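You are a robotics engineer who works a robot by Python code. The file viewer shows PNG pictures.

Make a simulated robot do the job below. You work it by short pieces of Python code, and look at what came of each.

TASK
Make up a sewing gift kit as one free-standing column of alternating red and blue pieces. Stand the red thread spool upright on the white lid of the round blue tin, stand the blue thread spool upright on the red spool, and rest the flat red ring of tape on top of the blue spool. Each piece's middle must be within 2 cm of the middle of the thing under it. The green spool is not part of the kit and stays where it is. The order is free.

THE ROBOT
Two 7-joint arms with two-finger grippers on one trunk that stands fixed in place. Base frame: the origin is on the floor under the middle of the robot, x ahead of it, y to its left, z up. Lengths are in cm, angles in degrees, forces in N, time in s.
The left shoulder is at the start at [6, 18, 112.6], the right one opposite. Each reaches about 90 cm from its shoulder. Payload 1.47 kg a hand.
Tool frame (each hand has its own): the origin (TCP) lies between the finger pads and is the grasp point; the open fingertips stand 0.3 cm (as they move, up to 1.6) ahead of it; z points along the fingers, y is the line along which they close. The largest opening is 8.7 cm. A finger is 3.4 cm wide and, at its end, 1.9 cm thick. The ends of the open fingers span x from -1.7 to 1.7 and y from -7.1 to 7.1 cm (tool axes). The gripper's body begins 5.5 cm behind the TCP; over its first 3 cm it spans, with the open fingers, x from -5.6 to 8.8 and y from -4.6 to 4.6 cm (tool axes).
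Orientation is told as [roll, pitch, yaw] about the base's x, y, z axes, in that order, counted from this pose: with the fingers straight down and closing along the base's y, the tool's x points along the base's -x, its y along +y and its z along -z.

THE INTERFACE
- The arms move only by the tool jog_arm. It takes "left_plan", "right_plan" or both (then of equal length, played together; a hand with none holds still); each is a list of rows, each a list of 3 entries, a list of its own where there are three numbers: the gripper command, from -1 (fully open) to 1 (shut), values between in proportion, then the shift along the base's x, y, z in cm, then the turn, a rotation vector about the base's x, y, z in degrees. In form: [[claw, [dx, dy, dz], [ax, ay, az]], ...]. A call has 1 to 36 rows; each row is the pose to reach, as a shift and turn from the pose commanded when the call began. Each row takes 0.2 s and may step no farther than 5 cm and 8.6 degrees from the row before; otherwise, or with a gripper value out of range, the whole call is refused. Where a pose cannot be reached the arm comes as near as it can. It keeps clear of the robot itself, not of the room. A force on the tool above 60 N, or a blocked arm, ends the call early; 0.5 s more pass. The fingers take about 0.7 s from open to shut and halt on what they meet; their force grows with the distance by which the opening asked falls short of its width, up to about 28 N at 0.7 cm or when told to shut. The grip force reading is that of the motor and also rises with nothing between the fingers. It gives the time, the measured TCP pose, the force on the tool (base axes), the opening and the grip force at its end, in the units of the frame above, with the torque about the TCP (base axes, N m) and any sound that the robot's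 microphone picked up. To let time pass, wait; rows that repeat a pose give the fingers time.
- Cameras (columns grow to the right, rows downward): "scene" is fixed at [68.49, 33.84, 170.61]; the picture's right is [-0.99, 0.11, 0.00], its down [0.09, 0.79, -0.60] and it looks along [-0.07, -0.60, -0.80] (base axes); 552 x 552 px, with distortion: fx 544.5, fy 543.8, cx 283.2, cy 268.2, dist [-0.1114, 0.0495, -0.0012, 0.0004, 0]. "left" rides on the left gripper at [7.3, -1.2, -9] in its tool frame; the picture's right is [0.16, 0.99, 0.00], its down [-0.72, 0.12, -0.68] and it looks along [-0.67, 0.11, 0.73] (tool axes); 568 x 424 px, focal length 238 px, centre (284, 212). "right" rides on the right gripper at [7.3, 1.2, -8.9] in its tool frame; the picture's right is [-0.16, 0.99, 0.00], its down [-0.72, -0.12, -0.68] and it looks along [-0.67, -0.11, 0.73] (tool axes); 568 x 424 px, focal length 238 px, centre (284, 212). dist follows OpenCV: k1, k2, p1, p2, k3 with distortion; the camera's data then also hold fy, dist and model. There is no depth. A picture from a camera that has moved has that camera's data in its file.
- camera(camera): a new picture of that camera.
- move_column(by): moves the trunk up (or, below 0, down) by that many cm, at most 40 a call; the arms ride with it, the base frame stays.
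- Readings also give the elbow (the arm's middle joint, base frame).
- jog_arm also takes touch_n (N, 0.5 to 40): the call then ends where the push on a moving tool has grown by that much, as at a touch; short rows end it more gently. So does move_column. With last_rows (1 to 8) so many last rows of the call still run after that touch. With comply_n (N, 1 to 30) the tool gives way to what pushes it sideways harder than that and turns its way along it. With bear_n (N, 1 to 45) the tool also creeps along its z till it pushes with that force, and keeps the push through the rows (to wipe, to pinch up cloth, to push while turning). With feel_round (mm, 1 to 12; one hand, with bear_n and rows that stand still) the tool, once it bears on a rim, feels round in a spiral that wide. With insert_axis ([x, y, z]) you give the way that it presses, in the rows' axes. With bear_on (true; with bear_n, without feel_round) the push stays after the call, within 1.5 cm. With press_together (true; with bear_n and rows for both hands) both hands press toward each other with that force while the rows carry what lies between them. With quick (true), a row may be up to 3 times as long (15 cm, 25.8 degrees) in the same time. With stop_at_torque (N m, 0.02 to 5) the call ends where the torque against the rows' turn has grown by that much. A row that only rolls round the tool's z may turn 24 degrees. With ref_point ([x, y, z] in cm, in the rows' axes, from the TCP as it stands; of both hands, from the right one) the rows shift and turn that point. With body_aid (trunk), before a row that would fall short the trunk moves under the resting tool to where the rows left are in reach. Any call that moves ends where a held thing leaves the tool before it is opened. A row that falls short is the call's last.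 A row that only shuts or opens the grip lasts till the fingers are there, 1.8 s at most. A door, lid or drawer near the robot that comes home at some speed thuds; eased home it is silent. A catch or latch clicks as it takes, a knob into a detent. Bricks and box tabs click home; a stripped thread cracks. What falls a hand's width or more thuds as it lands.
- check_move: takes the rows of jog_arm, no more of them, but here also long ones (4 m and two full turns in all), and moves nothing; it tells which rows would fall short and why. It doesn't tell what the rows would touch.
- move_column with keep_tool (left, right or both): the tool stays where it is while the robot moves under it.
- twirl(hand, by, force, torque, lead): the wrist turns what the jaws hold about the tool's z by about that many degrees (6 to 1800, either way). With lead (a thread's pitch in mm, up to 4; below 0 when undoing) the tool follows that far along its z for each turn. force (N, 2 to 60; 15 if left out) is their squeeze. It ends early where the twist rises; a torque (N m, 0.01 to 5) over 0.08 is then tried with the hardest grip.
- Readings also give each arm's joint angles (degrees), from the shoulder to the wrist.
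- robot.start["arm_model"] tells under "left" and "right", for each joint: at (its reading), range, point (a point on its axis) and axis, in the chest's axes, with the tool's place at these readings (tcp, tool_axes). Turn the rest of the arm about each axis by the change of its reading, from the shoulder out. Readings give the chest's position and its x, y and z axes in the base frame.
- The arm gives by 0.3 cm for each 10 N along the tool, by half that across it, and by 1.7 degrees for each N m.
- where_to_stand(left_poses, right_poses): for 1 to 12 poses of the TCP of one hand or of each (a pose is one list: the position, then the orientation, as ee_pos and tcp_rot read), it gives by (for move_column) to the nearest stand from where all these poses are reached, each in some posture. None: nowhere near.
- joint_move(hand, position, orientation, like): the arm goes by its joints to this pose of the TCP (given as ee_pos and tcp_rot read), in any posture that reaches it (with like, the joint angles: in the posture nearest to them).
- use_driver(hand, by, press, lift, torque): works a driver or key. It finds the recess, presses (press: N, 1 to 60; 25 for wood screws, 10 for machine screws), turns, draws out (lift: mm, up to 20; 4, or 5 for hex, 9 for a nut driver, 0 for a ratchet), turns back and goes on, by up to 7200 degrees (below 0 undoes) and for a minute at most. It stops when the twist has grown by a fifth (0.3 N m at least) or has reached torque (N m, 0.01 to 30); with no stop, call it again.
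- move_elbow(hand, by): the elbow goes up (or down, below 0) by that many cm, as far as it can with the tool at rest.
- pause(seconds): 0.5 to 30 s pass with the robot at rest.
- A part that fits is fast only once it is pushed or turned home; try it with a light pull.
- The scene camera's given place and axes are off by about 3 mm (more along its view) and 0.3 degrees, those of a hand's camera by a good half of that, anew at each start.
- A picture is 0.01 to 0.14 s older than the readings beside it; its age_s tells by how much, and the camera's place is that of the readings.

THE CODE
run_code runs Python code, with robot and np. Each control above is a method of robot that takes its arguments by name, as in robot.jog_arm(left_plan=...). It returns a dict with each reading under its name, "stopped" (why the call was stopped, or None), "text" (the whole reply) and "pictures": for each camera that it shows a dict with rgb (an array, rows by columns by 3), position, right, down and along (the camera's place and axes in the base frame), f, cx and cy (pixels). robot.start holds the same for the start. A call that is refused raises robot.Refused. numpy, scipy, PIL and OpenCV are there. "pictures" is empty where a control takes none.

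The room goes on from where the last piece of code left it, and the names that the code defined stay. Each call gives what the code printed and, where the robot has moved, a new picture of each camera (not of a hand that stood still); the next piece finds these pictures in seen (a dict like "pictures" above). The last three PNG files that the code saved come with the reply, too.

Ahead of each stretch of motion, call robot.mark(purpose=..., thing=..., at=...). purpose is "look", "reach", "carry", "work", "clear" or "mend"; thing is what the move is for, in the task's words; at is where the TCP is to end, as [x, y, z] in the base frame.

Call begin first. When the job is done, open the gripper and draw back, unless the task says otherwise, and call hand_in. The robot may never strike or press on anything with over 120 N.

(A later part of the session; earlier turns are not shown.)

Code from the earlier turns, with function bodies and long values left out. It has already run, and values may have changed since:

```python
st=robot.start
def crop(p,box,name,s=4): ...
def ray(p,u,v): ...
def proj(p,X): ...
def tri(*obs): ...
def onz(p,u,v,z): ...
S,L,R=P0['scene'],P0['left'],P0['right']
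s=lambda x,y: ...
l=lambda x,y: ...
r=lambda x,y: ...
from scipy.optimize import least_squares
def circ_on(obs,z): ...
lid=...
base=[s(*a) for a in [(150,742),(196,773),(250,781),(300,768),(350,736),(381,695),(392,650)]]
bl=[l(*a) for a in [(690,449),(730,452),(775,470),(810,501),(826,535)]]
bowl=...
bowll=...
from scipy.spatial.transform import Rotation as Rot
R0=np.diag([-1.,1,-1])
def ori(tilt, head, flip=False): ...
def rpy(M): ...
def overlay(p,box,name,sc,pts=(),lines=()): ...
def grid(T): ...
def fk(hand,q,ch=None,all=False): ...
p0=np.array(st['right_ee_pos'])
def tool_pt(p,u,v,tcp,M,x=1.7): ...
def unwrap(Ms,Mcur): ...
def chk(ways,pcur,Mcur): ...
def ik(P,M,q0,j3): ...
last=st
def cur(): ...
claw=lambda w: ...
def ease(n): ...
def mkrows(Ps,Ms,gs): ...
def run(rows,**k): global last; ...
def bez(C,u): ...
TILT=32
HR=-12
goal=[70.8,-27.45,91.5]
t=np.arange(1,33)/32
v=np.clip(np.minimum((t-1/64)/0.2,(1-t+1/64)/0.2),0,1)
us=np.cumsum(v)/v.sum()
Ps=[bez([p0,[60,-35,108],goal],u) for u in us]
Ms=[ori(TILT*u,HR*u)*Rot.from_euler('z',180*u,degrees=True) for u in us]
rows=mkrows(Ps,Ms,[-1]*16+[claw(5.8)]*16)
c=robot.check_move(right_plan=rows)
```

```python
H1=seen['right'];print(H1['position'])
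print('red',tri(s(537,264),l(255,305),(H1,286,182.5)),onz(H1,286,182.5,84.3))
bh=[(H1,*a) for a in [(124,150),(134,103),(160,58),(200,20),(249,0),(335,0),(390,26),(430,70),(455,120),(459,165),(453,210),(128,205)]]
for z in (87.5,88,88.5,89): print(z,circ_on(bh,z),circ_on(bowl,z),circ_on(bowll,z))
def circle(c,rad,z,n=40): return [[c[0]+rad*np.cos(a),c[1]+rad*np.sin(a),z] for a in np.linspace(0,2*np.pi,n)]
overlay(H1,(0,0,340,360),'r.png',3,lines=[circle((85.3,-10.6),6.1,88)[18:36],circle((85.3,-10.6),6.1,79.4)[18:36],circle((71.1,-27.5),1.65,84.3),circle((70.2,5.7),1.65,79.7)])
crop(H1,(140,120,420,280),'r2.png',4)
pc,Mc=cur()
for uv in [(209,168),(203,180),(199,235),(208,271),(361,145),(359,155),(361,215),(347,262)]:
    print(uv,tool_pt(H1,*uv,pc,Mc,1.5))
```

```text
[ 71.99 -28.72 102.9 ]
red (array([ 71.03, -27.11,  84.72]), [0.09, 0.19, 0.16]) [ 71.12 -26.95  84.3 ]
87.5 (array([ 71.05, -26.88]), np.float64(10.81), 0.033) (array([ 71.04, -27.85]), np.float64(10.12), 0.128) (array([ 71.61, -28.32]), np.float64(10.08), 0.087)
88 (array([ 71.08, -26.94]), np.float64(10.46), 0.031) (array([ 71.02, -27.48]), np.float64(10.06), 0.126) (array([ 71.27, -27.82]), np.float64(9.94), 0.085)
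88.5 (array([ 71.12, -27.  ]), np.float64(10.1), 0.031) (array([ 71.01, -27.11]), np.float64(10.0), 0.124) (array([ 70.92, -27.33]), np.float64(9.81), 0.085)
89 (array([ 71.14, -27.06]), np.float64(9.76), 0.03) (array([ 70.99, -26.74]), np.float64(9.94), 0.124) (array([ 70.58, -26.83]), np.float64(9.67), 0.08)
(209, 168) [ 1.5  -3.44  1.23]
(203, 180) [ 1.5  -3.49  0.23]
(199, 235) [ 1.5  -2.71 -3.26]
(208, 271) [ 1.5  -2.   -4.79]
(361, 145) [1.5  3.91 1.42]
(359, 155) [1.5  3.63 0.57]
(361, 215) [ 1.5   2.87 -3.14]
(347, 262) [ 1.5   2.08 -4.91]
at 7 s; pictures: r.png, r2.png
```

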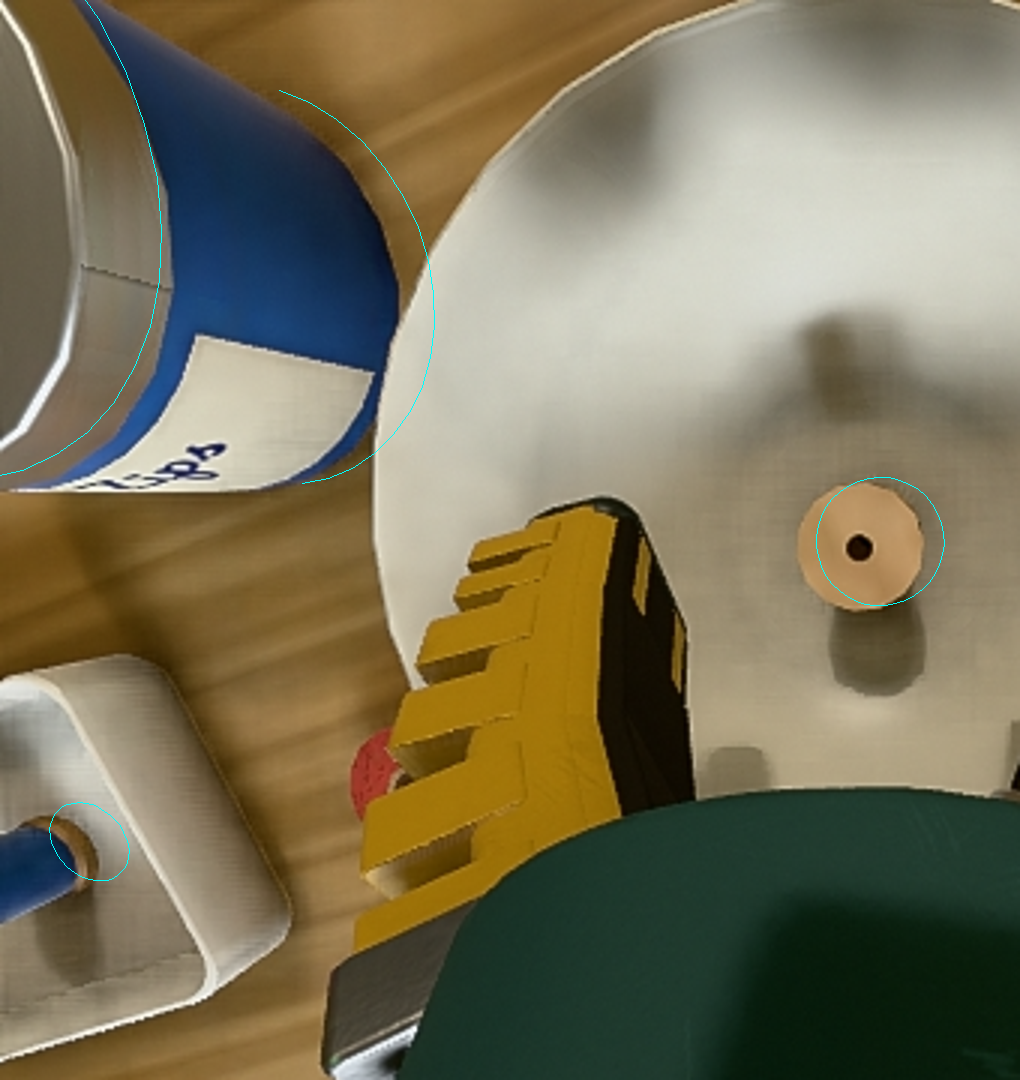

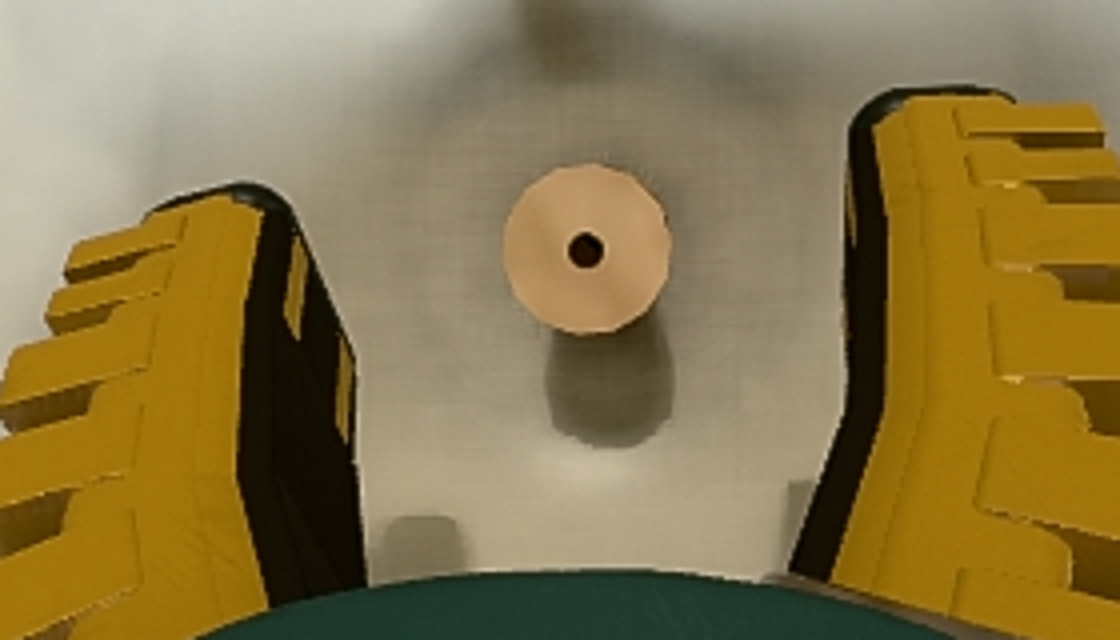

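```python
h=lambda x,y:(H1,x/3-.5,y/3-.5)
lidh=[h(*a) for a in [(8,15),(50,90),(78,160),(82,265),(72,358),(33,425),(3,448)]]
for z in (88.5,89,89.5,90): print(z,circ_on(lid,z),circ_on(lid+lidh,z),circ_on(lidh,z))
baseh=[h(*a) for a in [(345,165),(380,220),(398,290),(345,450),(310,480)]]
for z in (79.5,80,80.5): print(z,circ_on(base+bl+baseh,z))
def line(goal,M,n,g,via=()):
    pc,Mc=cur();us=ease(n);dv=(M*Mc.inv()).as_rotvec()
    return mkrows([bez([pc,*via,goal],u) for u in us],[Rot.from_rotvec(dv*u)*Mc for u in us],g)
goal=[71.6,-27.1,84.65]
robot.mark(purpose='reach',thing='red thread spool',at=goal)
run(line(goal,ori(32,HR,1),10,claw(5.8),via=[[71.6,-27.1,88]]),touch_n=4)
```

```text
88.5 (array([ 85.18, -10.34]), np.float64(6.1), 0.095) (array([ 85.29, -10.06]), np.float64(5.9), 0.33) (array([85.24, -9.66]), np.float64(5.8), 0.057)
89 (array([ 85.07, -10.07]), np.float64(6.06), 0.093) (array([ 85.09, -10.02]), np.float64(6.02), 0.104) (array([ 84.77, -10.34]), np.float64(5.58), 0.055)
89.5 (array([84.97, -9.8 ]), np.float64(6.02), 0.093) (array([ 84.86, -10.04]), np.float64(6.15), 0.231) (array([ 84.31, -10.99]), np.float64(5.39), 0.052)
90 (array([84.87, -9.53]), np.float64(5.98), 0.092) (array([ 84.6 , -10.11]), np.float64(6.29), 0.492) (array([ 83.86, -11.65]), np.float64(5.19), 0.048)
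79.5 (array([ 85.1 , -10.07]), np.float64(5.7), 0.178)
80 (array([ 85.02, -10.08]), np.float64(5.89), 0.167)
80.5 (array([ 84.93, -10.09]), np.float64(6.08), 0.203)
rows 10 max step 1.04 0.06
t: 10.2
right_ee_pos: [71.7, -27.22, 84.68]
right_tcp_rot: [0.1, 32.2, 168.2]
right_contact_force: [0.5, 0.4, 0.5]
right_wrist_torque: [-0.02, 0.01, 0.05]
right_width: 5.92
right_grasp_force: 3.6
right_joint angles: [12.2, 58.6, 1.9, 83.5, -90.4, 17.7, -101.6]
right_elbow: [38.52, -29.77, 124.93]
right joints allow a turn about the tool's z of: [280.0, -70.0]
trunk travel left (down, up): [-12.5, 10.5]
chest position: [2.98, -0.02, 112.55]
chest axes: [[1.0, 0.0, -0.0001], [0.0, 1.0, 0.0], [0.0001, 0.0, 1.0]]
at 10 s; pictures: scene, right
```

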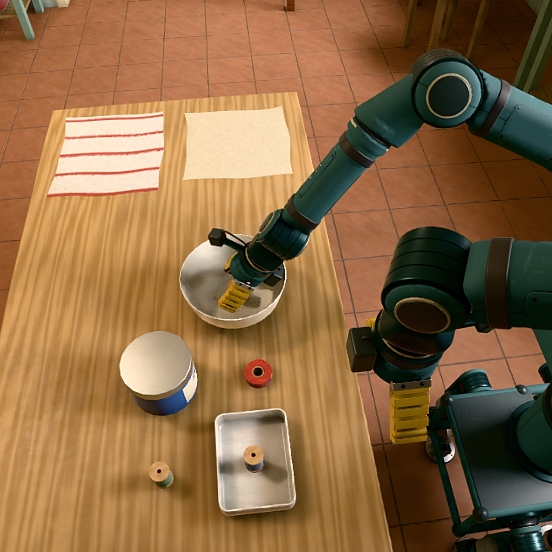

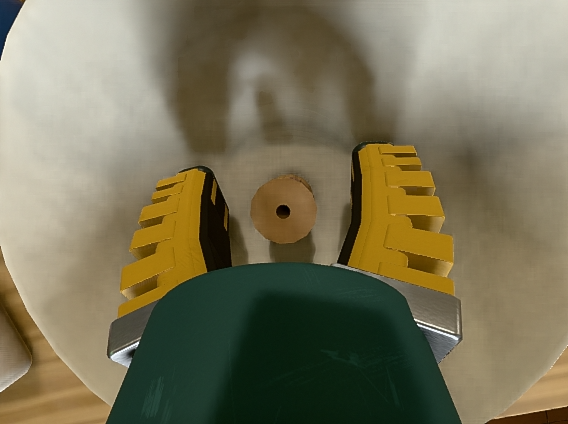

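```python
H2=seen['right']
def blob(p,u,v,rad=10,thr=None):
    g=p['rgb'][v-rad:v+rad+1,u-rad:u+rad+1,0].astype(float)
    thr=(g.min()+np.median(np.r_[g[0],g[-1],g[:,0],g[:,-1]]))/2 if thr is None else thr
    ys,xs=np.nonzero(g<thr);return u-rad+xs.mean(),v-rad+ys.mean()
b2=blob(H2,283,211,12);print(b2,onz(H2,*b2,84.75))
def grip(ws): return run([[claw(w),[0,0,0],[0,0,0]] for w in ws])
grip([4.8,4.0,3.4,2.9,2.3,2.3]);
```

```text
(np.float64(282.7089552238806), np.float64(210.8134328358209)) [ 71.2  -26.99  84.75]
t: 11.9
right_ee_pos: [71.62, -27.23, 84.73]
right_tcp_rot: [0.1, 32.2, 168.3]
right_contact_force: [-0.4, 0.1, 2.2]
right_mean force: [-0.31, 0.1, 0.55]
right_wrist_torque: [0.0, -0.01, 0.04]
right_width: 2.83
right_grasp_force: 17.3
right_joint angles: [12.2, 58.5, 1.9, 83.5, -90.3, 17.7, -101.6]
right_elbow: [38.48, -30.13, 125.12]
right joints allow a turn about the tool's z of: [280.0, -70.0]
trunk travel left (down, up): [-12.5, 10.5]
chest position: [2.96, -0.02, 112.55]
chest axes: [[1.0, 0.0, 0.0002], [0.0, 1.0, 0.0], [-0.0002, 0.0, 1.0]]
at 12 s; pictures: scene, right
```

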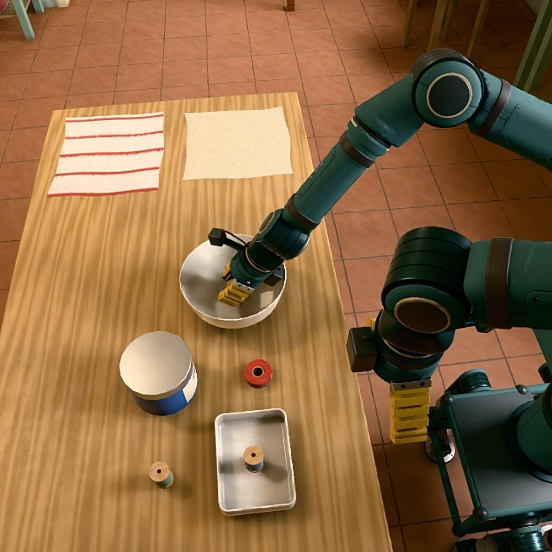

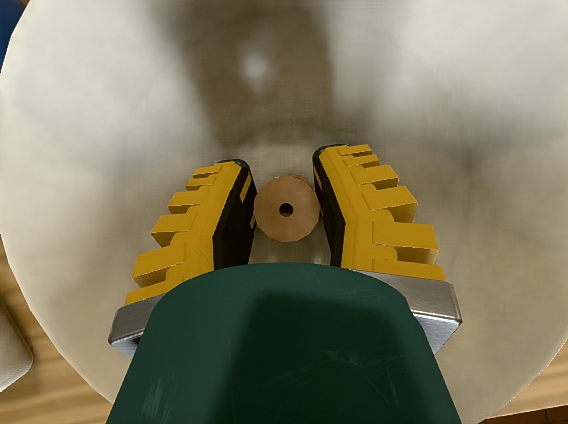

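```python
H3=seen['right'];b3=blob(H3,286,210,12);print(b3,onz(H3,*b3,84.75))
G=claw(2.3)
goal=[85.15,-10.05,95.3]
rows=line(goal,ori(32.2,-1,1),22,G,via=[[71.6,-27.2,98],[71.6,-25,100],[83,-10,99]])
pc,Mc=cur();print(np.array([pc+r_[1] for r_ in rows]).round(1))
c=robot.check_move(right_plan=rows);print(c['text'])
if 'every row' in c['text']:
    robot.mark(purpose='carry',thing='red thread spool',at=[85.15,-10.05,93.4])
    run(rows)
```

```text
(np.float64(285.67424242424244), np.float64(208.79545454545453)) [ 71.19 -27.13  84.75]
rows 22 max step 2.38 0.73
[[ 71.6 -27.2  85. ]
 [ 71.6 -27.2  85.9]
 [ 71.6 -27.2  87.3]
 [ 71.6 -27.1  88.9]
 [ 71.7 -26.9  90.6]
 [ 71.9 -26.6  92.4]
 [ 72.1 -26.   94. ]
 [ 72.6 -25.2  95.4]
 [ 73.3 -24.1  96.6]
 [ 74.2 -22.7  97.4]
 [ 75.3 -21.   98. ]
 [ 76.6 -19.2  98.3]
 [ 78.1 -17.3  98.3]
 [ 79.5 -15.4  98.2]
 [ 80.9 -13.8  97.9]
 [ 82.2 -12.4  97.4]
 [ 83.2 -11.3  97. ]
 [ 84.  -10.6  96.5]
 [ 84.6 -10.3  96. ]
 [ 84.9 -10.1  95.6]
 [ 85.1 -10.1  95.4]
 [ 85.2 -10.   95.3]]
every row is in reach
t: 16.7
right_ee_pos: [85.19, -10.13, 95.14]
right_tcp_rot: [-0.3, 32.4, 178.5]
right_contact_force: [-0.9, 0.7, -0.9]
right_wrist_torque: [0.0, 0.01, -0.01]
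right_width: 2.71
right_grasp_force: 17.2
right_joint angles: [0.6, 79.0, 24.8, 32.5, -59.9, 47.1, -153.2]
right_elbow: [42.3, -18.15, 116.45]
right joints allow a turn about the tool's z of: [340.0, -20.0]
trunk travel left (down, up): [-12.5, 10.5]
chest position: [2.99, -0.02, 112.55]
chest axes: [[1.0, 0.0, -0.0001], [0.0, 1.0, 0.0], [0.0001, 0.0, 1.0]]
at 17 s; pictures: scene, right
```

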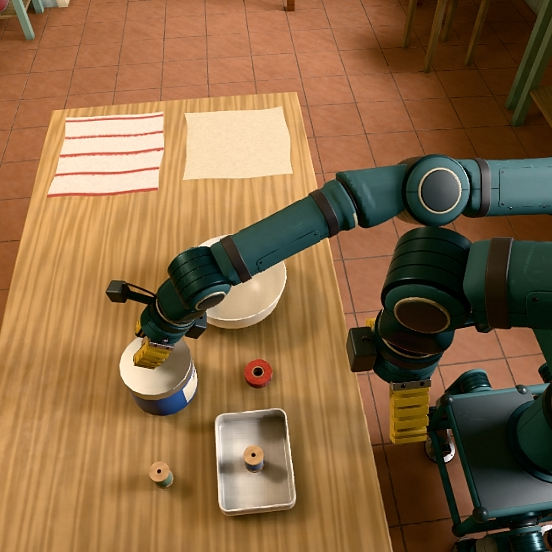

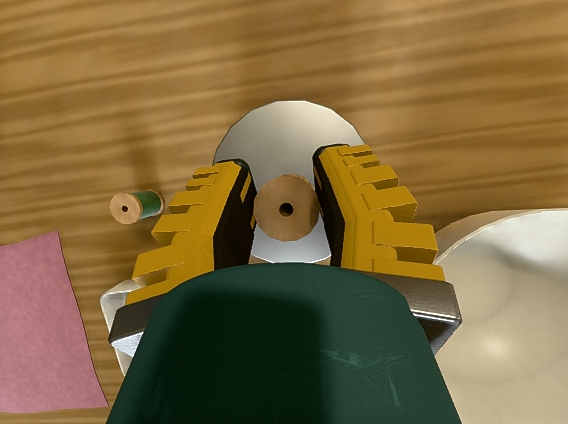

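```python
H4=seen['right'];b4=blob(H4,286,210,12);print(b4,onz(H4,*b4,95.15))
lid4=[(H4,*a) for a in [(214,160),(217,148),(230,127),(250,110),(276,101),(303,100),(330,108),(352,124),(365,142)]]
for z in (88.5,89,89.5):print(z,circ_on(lid4,z),circ_on(lid4+lidh,z))
print('green',tri(s(236,1004),l(1004,614),(H4,*blob(H4,125,209,6))))
overlay(H4,(180,80,400,280),'r.png',4,lines=[circle((85.09,-10.02),6.02,89)])
Ln=robot.camera(camera='left')['pictures']['left']
crop(Ln,(0,60,320,300),'l.png',3)
```

```text
(np.float64(286.0530303030303), np.float64(208.45454545454547)) [ 84.53 -10.19  95.15]
88.5 (array([ 85.07, -10.03]), np.float64(6.21), 0.033) (array([85.48, -9.88]), np.float64(5.86), 0.176)
89 (array([ 85.1 , -10.07]), np.float64(6.04), 0.035) (array([ 85.13, -10.02]), np.float64(6.01), 0.072)
89.5 (array([ 85.14, -10.1 ]), np.float64(5.87), 0.032) (array([ 84.77, -10.18]), np.float64(6.17), 0.106)
green (array([85.03,  6.83, 84.36]), [0.16, 0.42, 0.31])
at 17 s; pictures: r.png, l.png
```

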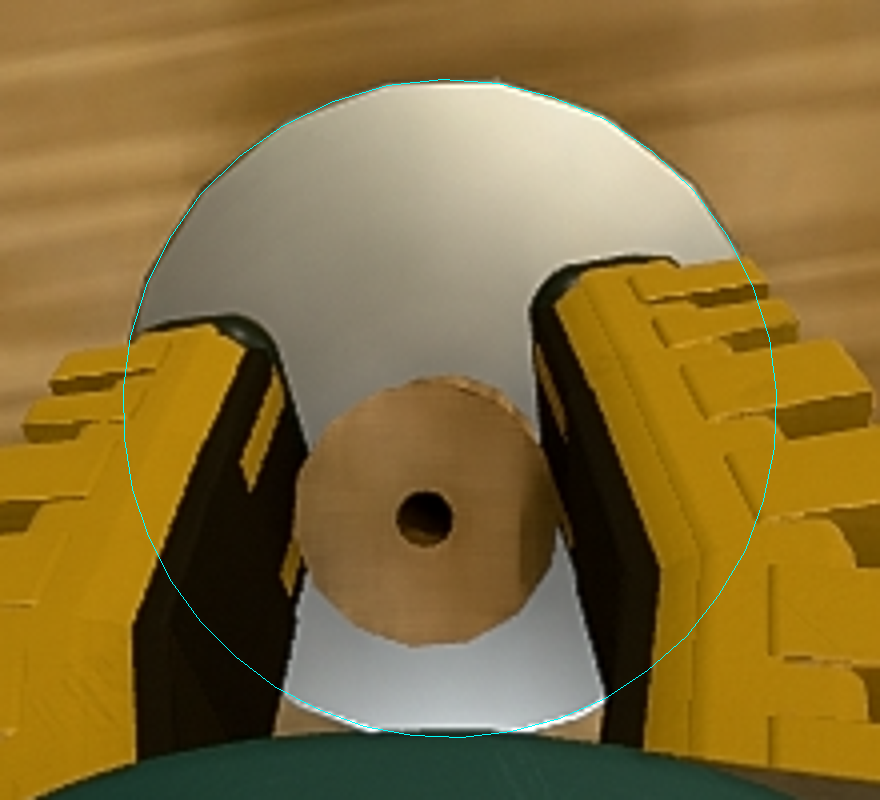

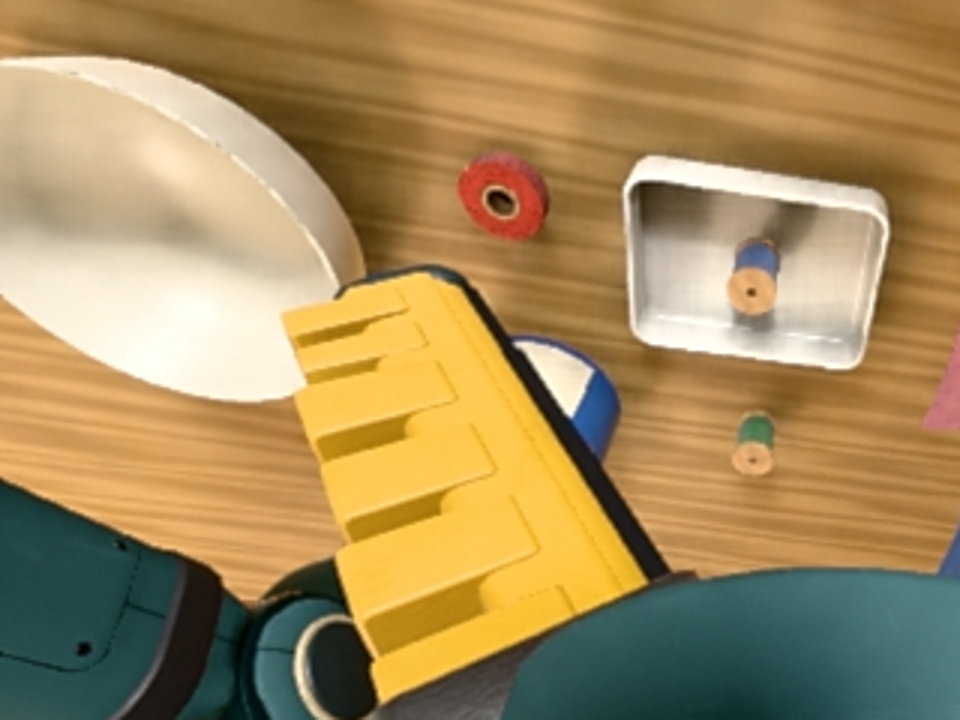

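```python
def lower(dx,dy,dzs,g,rot=(0,0,0),nfix=3,tn=2.5):
    rows=[[g,[dx*min(1,(i+1)/nfix),dy*min(1,(i+1)/nfix),-float(z)],(np.array(rot)*min(1,(i+1)/nfix)).tolist()] for i,z in enumerate(dzs)]
    c=robot.check_move(right_plan=rows);print(c['text'])
    if 'every row' in c['text']: return run(rows,touch_n=tn)
robot.mark(purpose='carry',thing='red thread spool',at=[85.4,-10.05,93.4])
lower(0.25,0.05,[0.25,0.6,0.9,1.15]+list(np.arange(1.3,2.6,0.11)),G);print(last['stopped'])
```

```text
every row is in reach
t: 19.8
right_ee_pos: [85.23, -10.11, 93.5]
right_tcp_rot: [-0.2, 32.4, 178.5]
right_contact_force: [0.8, -0.6, 0.5]
right_wrist_torque: [0.02, -0.01, 0.01]
right_width: 2.77
right_grasp_force: 17.5
right_joint angles: [0.5, 81.5, 24.7, 29.9, -59.7, 46.4, -154.1]
right_elbow: [42.53, -17.5, 114.87]
right joints allow a turn about the tool's z of: [340.0, -20.0]
trunk travel left (down, up): [-12.5, 10.5]
chest position: [2.97, -0.02, 112.55]
chest axes: [[1.0, 0.0, 0.0001], [0.0, 1.0, 0.0], [-0.0001, 0.0, 1.0]]
stopped in row 13 (right hand): the force on the tool changed by as much as was asked; the commanded pose now lies on the row's line, as far along as the tool got
stopped in row 13 (right hand): the force on the tool changed by as much as was asked; the commanded pose now lies on the row's line, as far along as the tool got
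at 20 s; pictures: scene, right
```

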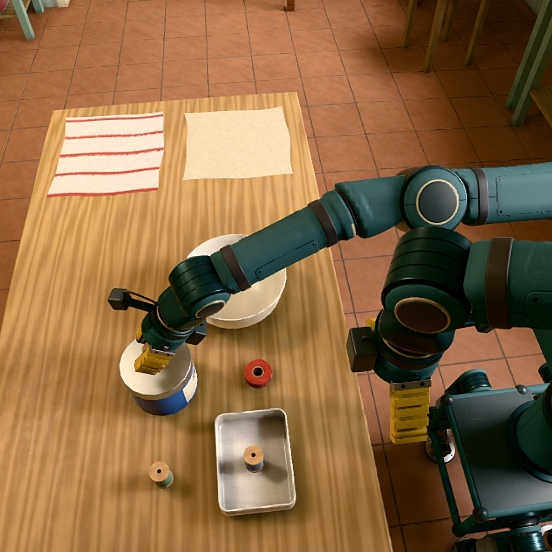

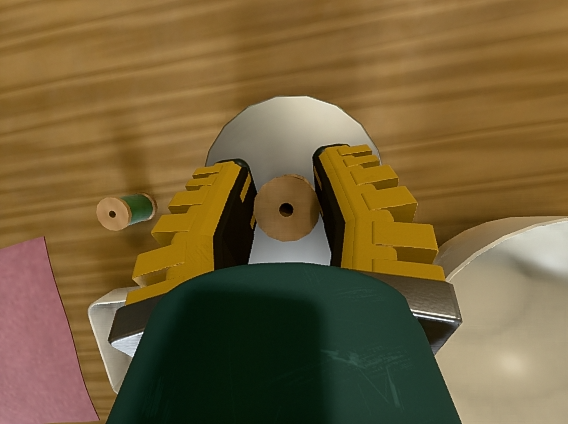

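```python
robot.mark(purpose='clear',thing='red thread spool',at=[85.2,-10.1,93.5])
grip([2.8,3.3,4.0,5.0,5.8])
H5=robot.camera(camera='right')['pictures']['right'];b5=blob(H5,286,210,14);print(b5,onz(H5,*b5,93.5))
crop(H5,(180,80,400,280),'r.png',3)
goal=[70.2,6.0,90]
rows=line(goal,ori(32.5,8,1),22,claw(5.8),via=[[83.5,-10.1,101],[77,-8,101],[70,6,96]])
pc,Mc=cur();print(np.array([pc+r_[1] for r_ in rows]).round(1))
c=robot.check_move(right_plan=rows);print(c['text'])
if 'every row' in c['text'] and np.hypot(b5[0]-286,b5[1]-209)<8:
    robot.mark(purpose='reach',thing='blue thread spool',at=goal)
    run(rows)
```

```text
t: 21.5
right_ee_pos: [85.38, -10.04, 93.38]
right_tcp_rot: [-0.3, 32.4, 178.5]
right_contact_force: [-0.9, -0.9, 0.0]
right_mean force: [-0.09, 0.08, -0.1]
right_wrist_torque: [0.0, -0.03, -0.04]
right_width: 5.91
right_grasp_force: 4.2
right_joint angles: [0.4, 81.9, 24.9, 29.0, -59.5, 46.7, -154.6]
right_elbow: [42.56, -17.44, 114.87]
right joints allow a turn about the tool's z of: [340.0, -20.0]
trunk travel left (down, up): [-12.5, 10.5]
chest position: [2.98, -0.02, 112.55]
chest axes: [[1.0, 0.0, 0.0], [0.0, 1.0, 0.0], [0.0, 0.0, 1.0]]
(np.float64(285.53237410071944), np.float64(211.31654676258992)) [ 84.77 -10.04  93.5 ]
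rows 22 max step 2.36 0.64
[[ 85.3 -10.   93.6]
 [ 85.2 -10.   94.1]
 [ 84.9 -10.   94.8]
 [ 84.5  -9.9  95.7]
 [ 84.   -9.8  96.6]
 [ 83.2  -9.5  97.5]
 [ 82.2  -8.9  98.2]
 [ 81.1  -8.2  98.7]
 [ 79.8  -7.1  98.9]
 [ 78.4  -5.8  98.9]
 [ 77.   -4.3  98.6]
 [ 75.6  -2.6  98. ]
 [ 74.2  -0.8  97.2]
 [ 73.1   0.9  96.2]
 [ 72.1   2.5  95.2]
 [ 71.3   3.8  94.1]
 [ 70.8   4.8  93. ]
 [ 70.4   5.4  92. ]
 [ 70.3   5.8  91.2]
 [ 70.2   6.   90.6]
 [ 70.2   6.   90.1]
 [ 70.2   6.   90. ]]
every row is in reach
t: 26.2
right_ee_pos: [69.98, 6.16, 89.91]
right_tcp_rot: [-0.1, 32.4, -171.9]
right_contact_force: [-0.7, -0.5, 0.6]
right_wrist_torque: [-0.04, 0.01, 0.0]
right_width: 5.91
right_grasp_force: 3.6
right_joint angles: [-12.5, 66.4, 10.9, 79.0, -82.8, 30.2, -106.2]
right_elbow: [39.78, -14.08, 125.97]
right joints allow a turn about the tool's z of: [60.0, -60.0]
trunk travel left (down, up): [-12.5, 10.5]
chest position: [2.97, -0.02, 112.6]
chest axes: [[1.0, 0.0, 0.0001], [0.0, 1.0, 0.0], [-0.0001, 0.0, 1.0]]
at 26 s; pictures: scene, right, r.png
```

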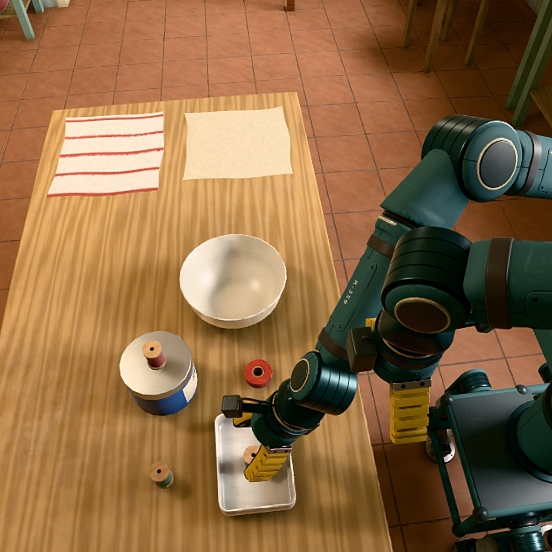

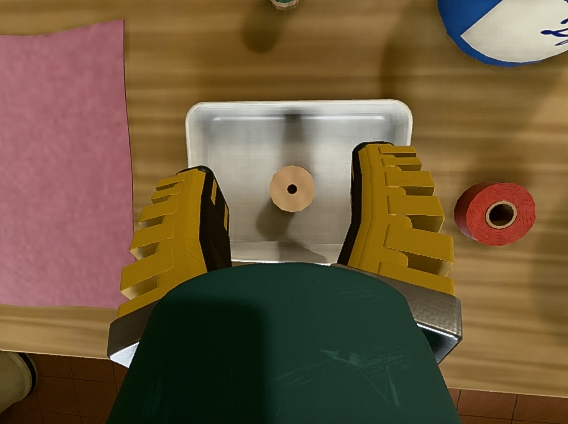

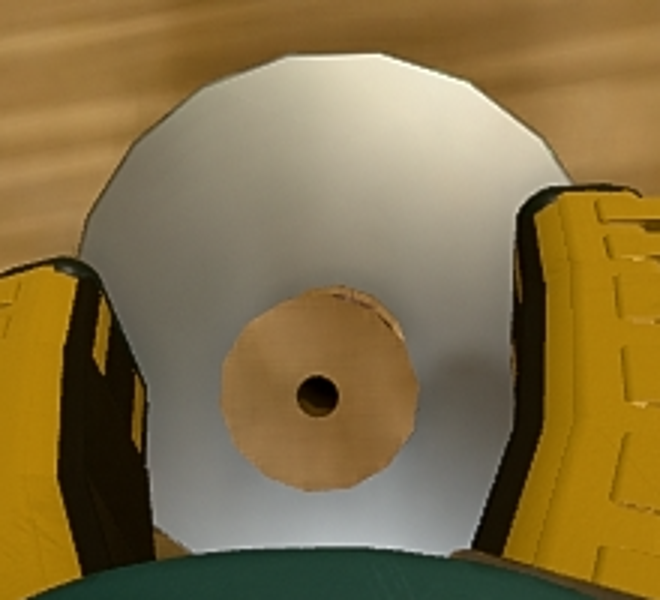

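```python
H6=seen['right'];S6=seen['scene'];b6=blob(H6,292,189,9)
print(b6,tri(s(613,939),l(1001,390),(H6,*b6),r(665,341)),onz(H6,*b6,84.7))
print('tape',tri(s(632,606),l(667,269),(H6,501.5,215)))
bs=blob(S6,153,349,4);print('red top',bs,tri((S6,*bs),(H5,*b5)))
crop(H6,(250,140,560,270),'r.png',4);print(H6['position'])
```

```text
(np.float64(291.71830985915494), np.float64(188.7887323943662)) (array([69.95,  5.9 , 84.85]), [0.22, 0.4, 0.15, 0.33]) [70.07  5.98 84.7 ]
tape (array([ 68.  , -10.33,  81.51]), [0.18, 0.08, 0.15])
red top (np.float64(151.5), np.float64(348.5)) (array([ 84.77, -10.04,  93.5 ]), [0.0, 0.0])
[ 71.59   5.07 101.45]
at 26 s; pictures: r.png
```

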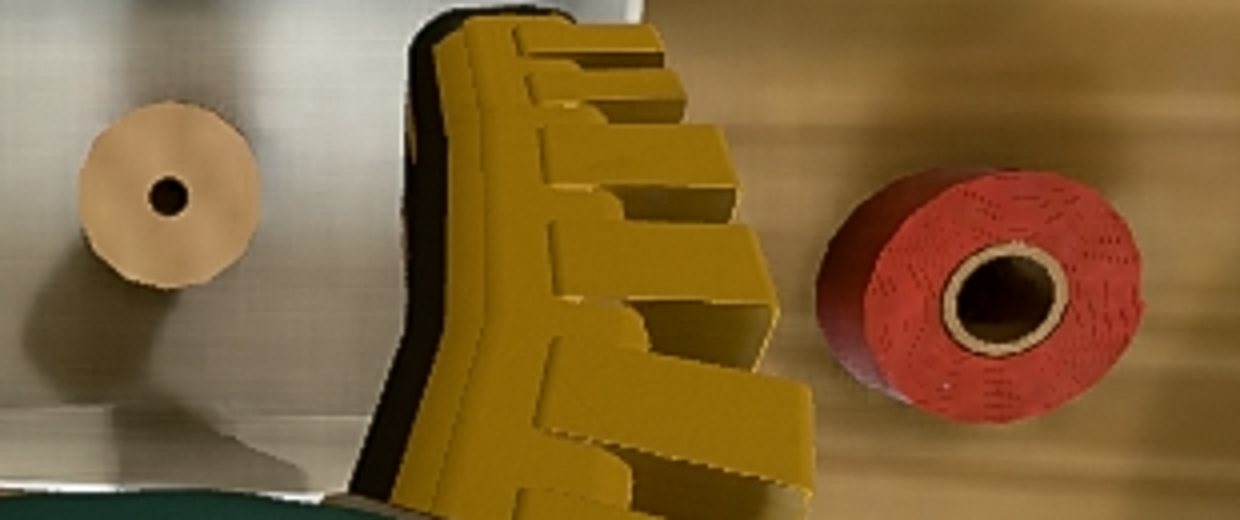

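```python
goal=[70.35,6.02,84.4]
robot.mark(purpose='reach',thing='blue thread spool',at=goal)
run(line(goal,ori(32.5,8,1),8,claw(5.8)),touch_n=4)
H7=last['pictures'].get('right') or robot.camera(camera='right')['pictures']['right']
b7=blob(H7,286,208,14);X7=onz(H7,*b7,84.7);print(b7,X7)
if not last['stopped'] and np.linalg.norm(X7[:2]-cur()[0][:2])<0.7:
    grip([4.8,4.0,3.4,2.9,2.3,2.3])
```

```text
rows 8 max step 1.01 0.04
t: 29.1
right_ee_pos: [70.6, 5.86, 84.62]
right_tcp_rot: [-0.1, 32.4, -171.9]
right_contact_force: [0.3, -0.6, 0.5]
right_wrist_torque: [0.02, 0.02, 0.03]
right_width: 5.91
right_grasp_force: 3.7
right_joint angles: [-12.6, 72.4, 7.6, 75.6, -86.9, 26.6, -101.7]
right_elbow: [40.51, -12.76, 122.29]
right joints allow a turn about the tool's z of: [240.0, -70.0]
trunk travel left (down, up): [-12.5, 10.5]
chest position: [2.98, -0.02, 112.6]
chest axes: [[1.0, 0.0, 0.0], [0.0, 1.0, 0.0], [0.0, 0.0, 1.0]]
(np.float64(280.5144927536232), np.float64(208.18115942028984)) [70.08  5.95 84.7 ]
t: 31.7
right_ee_pos: [70.56, 5.91, 84.6]
right_tcp_rot: [-0.1, 32.4, -171.9]
right_contact_force: [-0.5, -0.6, 2.8]
right_mean force: [0.0, -0.04, 0.4]
right_wrist_torque: [-0.02, 0.01, 0.0]
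right_width: 2.77
right_grasp_force: 16.4
right_joint angles: [-12.6, 72.3, 7.6, 75.6, -86.9, 26.6, -101.7]
right_elbow: [40.89, -12.74, 122.52]
right joints allow a turn about the tool's z of: [240.0, -70.0]
trunk travel left (down, up): [-12.5, 10.5]
chest position: [2.96, -0.02, 112.6]
chest axes: [[1.0, 0.0, 0.0002], [0.0, 1.0, 0.0], [-0.0002, 0.0, 1.0]]
at 32 s; pictures: scene, right
```

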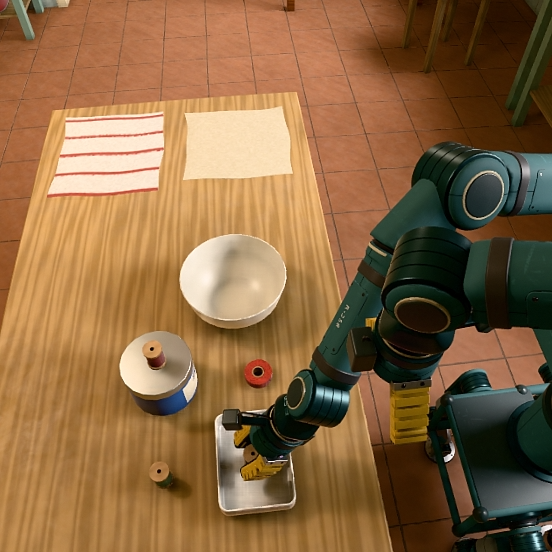

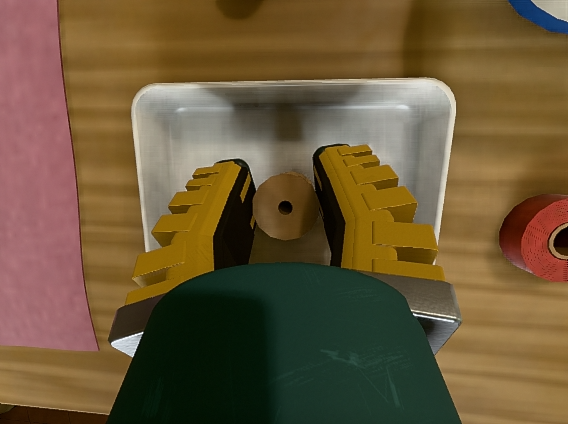

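```python
H8=seen['right'];b8=blob(H8,286,208,14);print(b8,onz(H8,*b8,84.7))
goal=[85.25,-10.0,99.6]
rows=line(goal,ori(32.3,-1.5,1),22,G,via=[[70.6,5.9,95],[77,-5,103],[85,-10,103]])
pc,Mc=cur();print(np.array([pc+r_[1] for r_ in rows]).round(1))
c=robot.check_move(right_plan=rows);print(c['text'])
if 'every row' in c['text']:
    robot.mark(purpose='carry',thing='blue thread spool',at=[85.3,-10.0,98.0])
    run(rows)
```

```text
(np.float64(285.1666666666667), np.float64(206.61363636363637)) [70.17  5.8  84.7 ]
rows 22 max step 2.59 0.66
[[ 7.060e+01  5.900e+00  8.480e+01]
 [ 7.060e+01  5.900e+00  8.560e+01]
 [ 7.070e+01  5.700e+00  8.670e+01]
 [ 7.090e+01  5.500e+00  8.810e+01]
 [ 7.120e+01  4.900e+00  8.980e+01]
 [ 7.170e+01  4.100e+00  9.160e+01]
 [ 7.250e+01  3.000e+00  9.350e+01]
 [ 7.350e+01  1.700e+00  9.530e+01]
 [ 7.470e+01  1.000e-01  9.700e+01]
 [ 7.610e+01 -1.500e+00  9.840e+01]
 [ 7.750e+01 -3.200e+00  9.960e+01]
 [ 7.900e+01 -4.700e+00  1.005e+02]
 [ 8.040e+01 -6.100e+00  1.011e+02]
 [ 8.170e+01 -7.300e+00  1.014e+02]
 [ 8.280e+01 -8.300e+00  1.015e+02]
 [ 8.370e+01 -9.000e+00  1.013e+02]
 [ 8.440e+01 -9.500e+00  1.010e+02]
 [ 8.480e+01 -9.800e+00  1.006e+02]
 [ 8.510e+01 -9.900e+00  1.002e+02]
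 [ 8.520e+01 -1.000e+01  9.990e+01]
 [ 8.520e+01 -1.000e+01  9.970e+01]
 [ 8.520e+01 -1.000e+01  9.960e+01]]
every row is in reach
t: 36.3
right_ee_pos: [85.15, -9.99, 99.54]
right_tcp_rot: [0.2, 32.3, 178.9]
right_contact_force: [0.4, -0.3, 0.4]
right_wrist_torque: [0.01, 0.01, -0.01]
right_width: 2.71
right_grasp_force: 16.5
right_joint angles: [-1.0, 76.4, 25.2, 30.9, -58.1, 51.1, -155.3]
right_elbow: [42.36, -17.45, 118.45]
right joints allow a turn about the tool's z of: [340.0, -20.0]
trunk travel left (down, up): [-12.5, 10.5]
chest position: [2.98, -0.02, 112.6]
chest axes: [[1.0, 0.0, 0.0], [0.0, 1.0, 0.0], [0.0, 0.0, 1.0]]
at 36 s; pictures: scene, right
```

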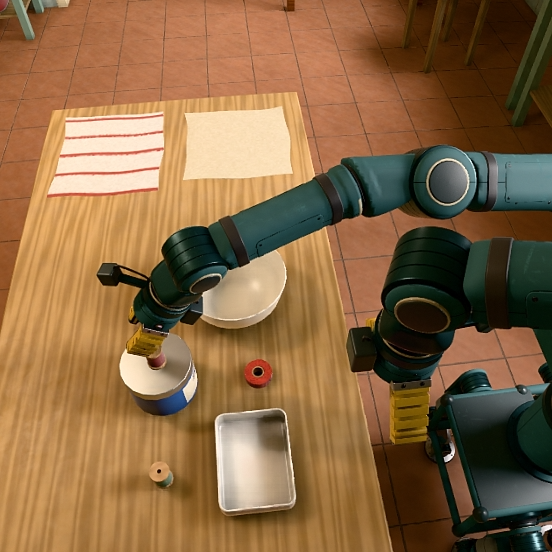

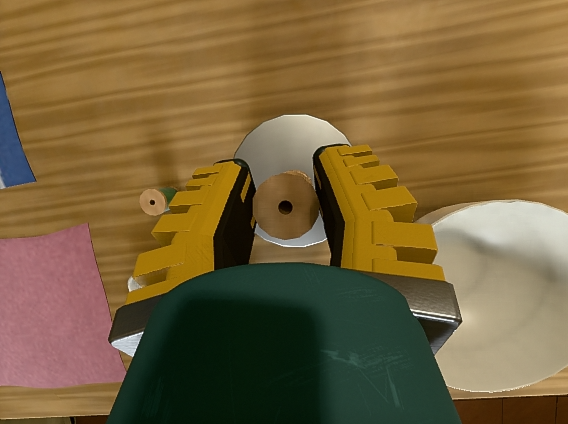

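```python
np.set_printoptions(suppress=True)
H9=seen['right'];b9=blob(H9,286,208,14);print(b9,onz(H9,*b9,99.64))
RC=(84.77,-10.04)
Xb=onz(H9,*b9,99.64)
overlay(H9,(220,100,360,260),'r.png',6,lines=[circle((85.09,-10.02),6.02,89),circle(RC,1.6,93.5),circle(Xb,1.6,95.15)])
crop(seen['scene'],(110,300,210,420),'s.png',7)
```

```text
(np.float64(285.0354609929078), np.float64(206.66666666666666)) [84.77 -9.95 99.64]
at 36 s; pictures: r.png, s.png
```

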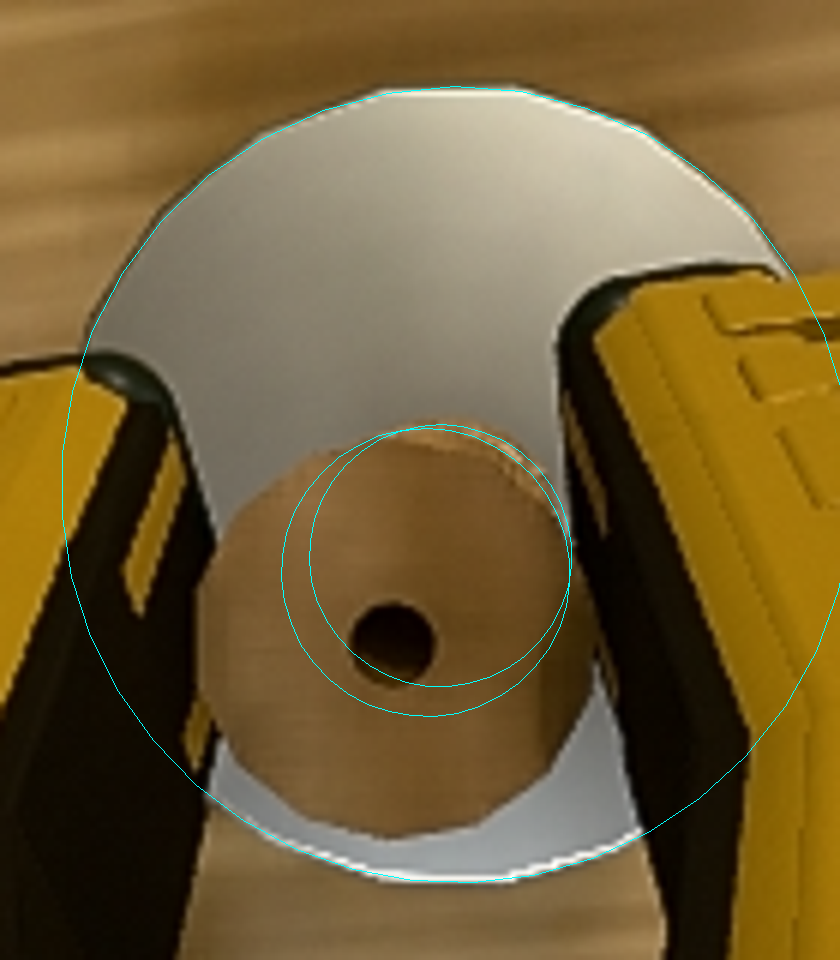

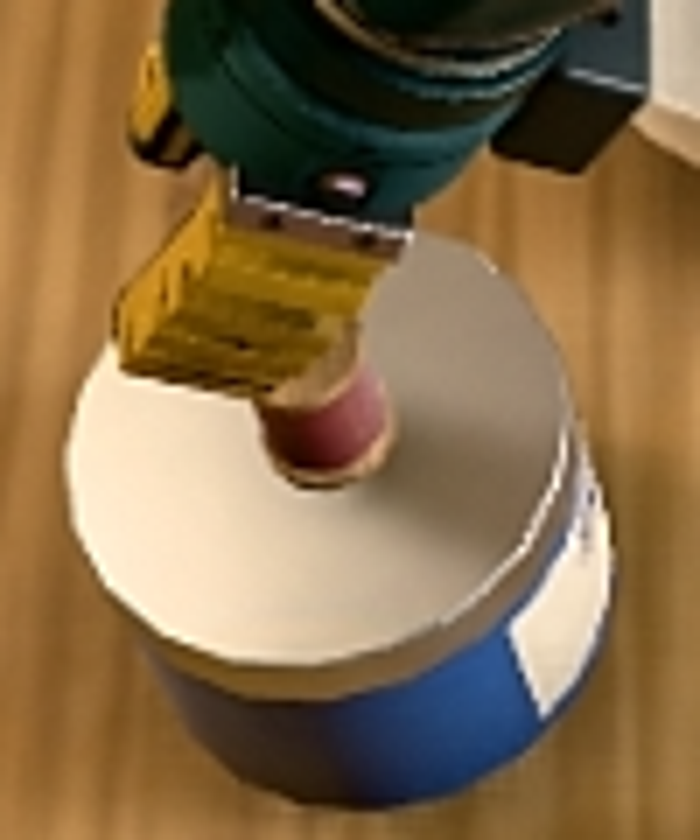

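```python
robot.mark(purpose='carry',thing='blue thread spool',at=[85.15,-10.05,97.9])
lower(-0.05,-0.07,[0.25,0.6,0.9,1.15]+list(np.arange(1.3,2.6,0.09)),G,tn=2.0)
H10=robot.camera(camera='right')['pictures']['right'];b10=blob(H10,286,208,14);print(b10,onz(H10,*b10,cur()[0][2]+0.1))
```

```text
every row is in reach
t: 39.5
right_ee_pos: [85.13, -9.97, 97.62]
right_tcp_rot: [0.2, 32.3, 178.9]
right_contact_force: [-0.2, 0.2, 0.8]
right_wrist_torque: [-0.01, 0.0, 0.02]
right_width: 2.71
right_grasp_force: 16.0
right_joint angles: [-0.4, 77.3, 24.5, 31.8, -58.4, 49.2, -154.4]
right_elbow: [42.17, -17.83, 117.41]
right joints allow a turn about the tool's z of: [340.0, -20.0]
trunk travel left (down, up): [-12.5, 10.5]
chest position: [2.98, -0.02, 112.6]
chest axes: [[1.0, 0.0, 0.0], [0.0, 1.0, 0.0], [0.0, 0.0, 1.0]]
stopped in row 13 (right hand): the force on the tool changed by as much as was asked; the commanded pose now lies on the row's line, as far along as the tool got
(np.float64(285.3382352941176), np.float64(206.53676470588235)) [ 84.81 -10.09  97.72]
at 39 s; pictures: scene, right
```

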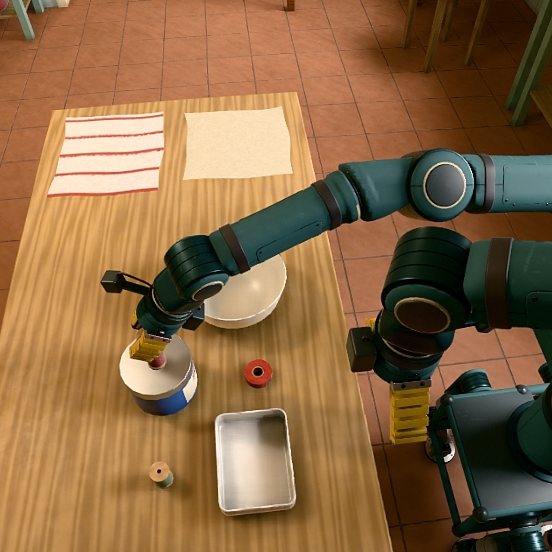

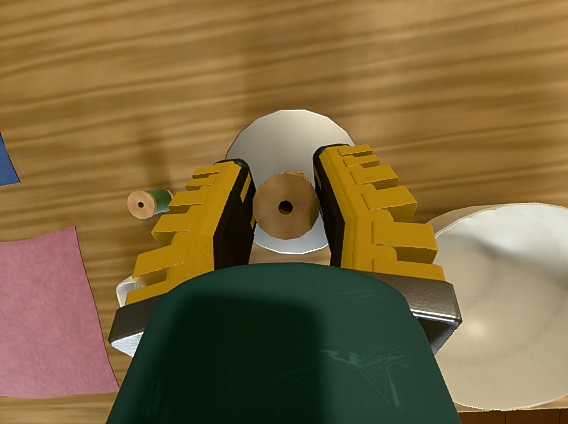

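```python
robot.mark(purpose='clear',thing='blue thread spool',at=[85.15,-10.0,97.6])
grip([2.8,3.3,4.0,5.0,6.0])
H11=robot.camera(camera='right')['pictures']['right'];b11=blob(H11,286,208,14);print(b11,onz(H11,*b11,97.8))
crop(H11,(180,80,400,280),'r.png',3)
goal=[68.4,-10.35,86.5]
rows=line(goal,ori(32.3,-1.5,1),18,claw(7.0),via=[[81,-10,103],[68.4,-10.3,98]])
pc,Mc=cur();print(np.array([pc+r_[1] for r_ in rows]).round(1))
c=robot.check_move(right_plan=rows);print(c['text'])
if 'every row' in c['text'] and np.hypot(b11[0]-b10[0],b11[1]-b10[1])<8:
    robot.mark(purpose='reach',thing='red ring of tape',at=goal)
    run(rows)
```

```text
t: 41.2
right_ee_pos: [85.12, -10.16, 97.66]
right_tcp_rot: [0.1, 32.3, 178.3]
right_contact_force: [-0.2, -0.4, -0.1]
right_mean force: [0.14, -0.13, 0.04]
right_wrist_torque: [-0.03, -0.03, 0.0]
right_width: 6.09
right_grasp_force: 3.5
right_joint angles: [-0.7, 77.7, 24.3, 31.0, -58.4, 49.6, -154.1]
right_elbow: [42.0, -17.17, 117.25]
right joints allow a turn about the tool's z of: [340.0, -20.0]
trunk travel left (down, up): [-12.5, 10.5]
chest position: [2.98, -0.02, 112.6]
chest axes: [[1.0, 0.0, 0.0], [0.0, 1.0, 0.0], [0.0, 0.0, 1.0]]
(np.float64(285.4791666666667), np.float64(205.97222222222223)) [ 84.89 -10.16  97.8 ]
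rows 18 max step 2.16 0.02
[[ 85.  -10.2  97.8]
 [ 84.7 -10.1  98.2]
 [ 84.1 -10.1  98.7]
 [ 83.2 -10.1  99.2]
 [ 82.  -10.1  99.6]
 [ 80.6 -10.1  99.8]
 [ 78.9 -10.1  99.7]
 [ 77.1 -10.1  99.2]
 [ 75.2 -10.2  98.4]
 [ 73.4 -10.2  97.2]
 [ 71.9 -10.2  95.7]
 [ 70.6 -10.3  94.1]
 [ 69.6 -10.3  92.3]
 [ 69.  -10.3  90.5]
 [ 68.6 -10.3  88.9]
 [ 68.4 -10.3  87.7]
 [ 68.4 -10.3  86.8]
 [ 68.4 -10.4  86.5]]
every row is in reach
t: 45.2
right_ee_pos: [68.56, -10.49, 86.36]
right_tcp_rot: [0.2, 32.5, 178.9]
right_contact_force: [-0.5, 0.5, 0.7]
right_wrist_torque: [0.0, -0.02, 0.02]
right_width: 7.08
right_grasp_force: 2.7
right_joint angles: [-4.9, 58.7, -0.9, 92.9, -102.4, 19.8, -82.8]
right_elbow: [38.69, -20.67, 128.39]
right joints allow a turn about the tool's z of: [310.0, -170.0]
trunk travel left (down, up): [-12.5, 10.5]
chest position: [2.97, -0.02, 112.61]
chest axes: [[1.0, 0.0, 0.0001], [0.0, 1.0, 0.0], [-0.0001, 0.0, 1.0]]
at 45 s; pictures: scene, right, r.png
```

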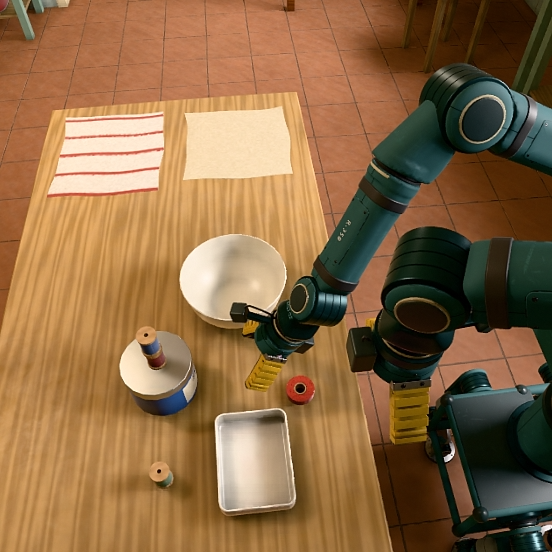

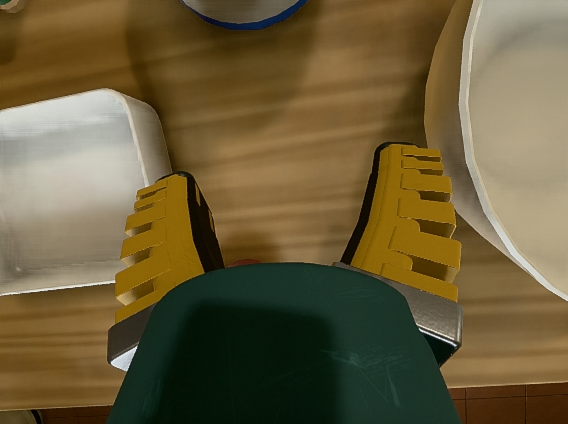

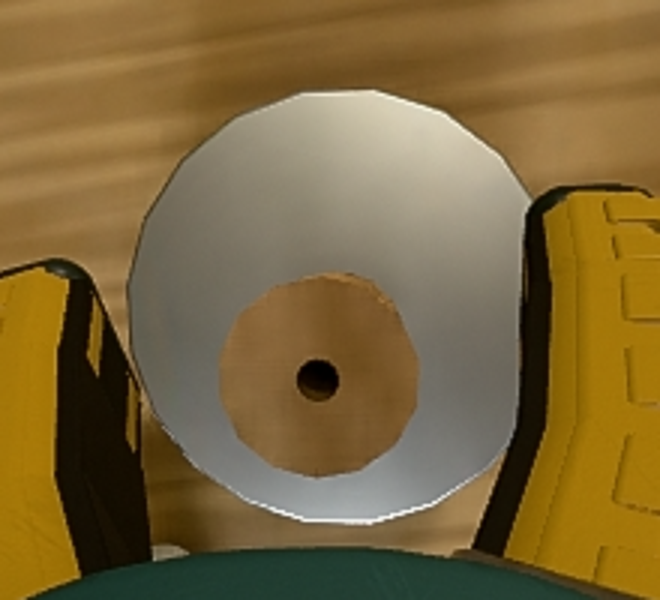

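```python
S12=seen['scene'];H12=seen['right']
L12=robot.camera(camera='left')['pictures']['left']
S13=robot.camera(camera='scene')['pictures']['scene']
print(blob(S12,300,388,6),blob(S13,300,388,6), 'before',blob(S,258,371,6),onz(S,*blob(S,258,371,6),81.55))
print(onz(S13,*blob(S13,300,388,6),81.55))
crop(S13,(100,220,340,530),'s.png',4);crop(L12,(0,20,320,260),'l.png',3)
bs=blob(S13,145,335,4);print('blue top',tri((S13,*bs),(H11,*b11)))
```

```text
(np.float64(299.765625), np.float64(388.046875)) (np.float64(299.765625), np.float64(388.046875)) before (np.float64(257.51724137931035), np.float64(371.3448275862069)) [ 68.1  -10.07  81.55]
[60.98 -5.98 81.55]
blue top (array([ 84.87, -10.16,  97.75]), [0.01, 0.01])
at 45 s; pictures: s.png, l.png
```

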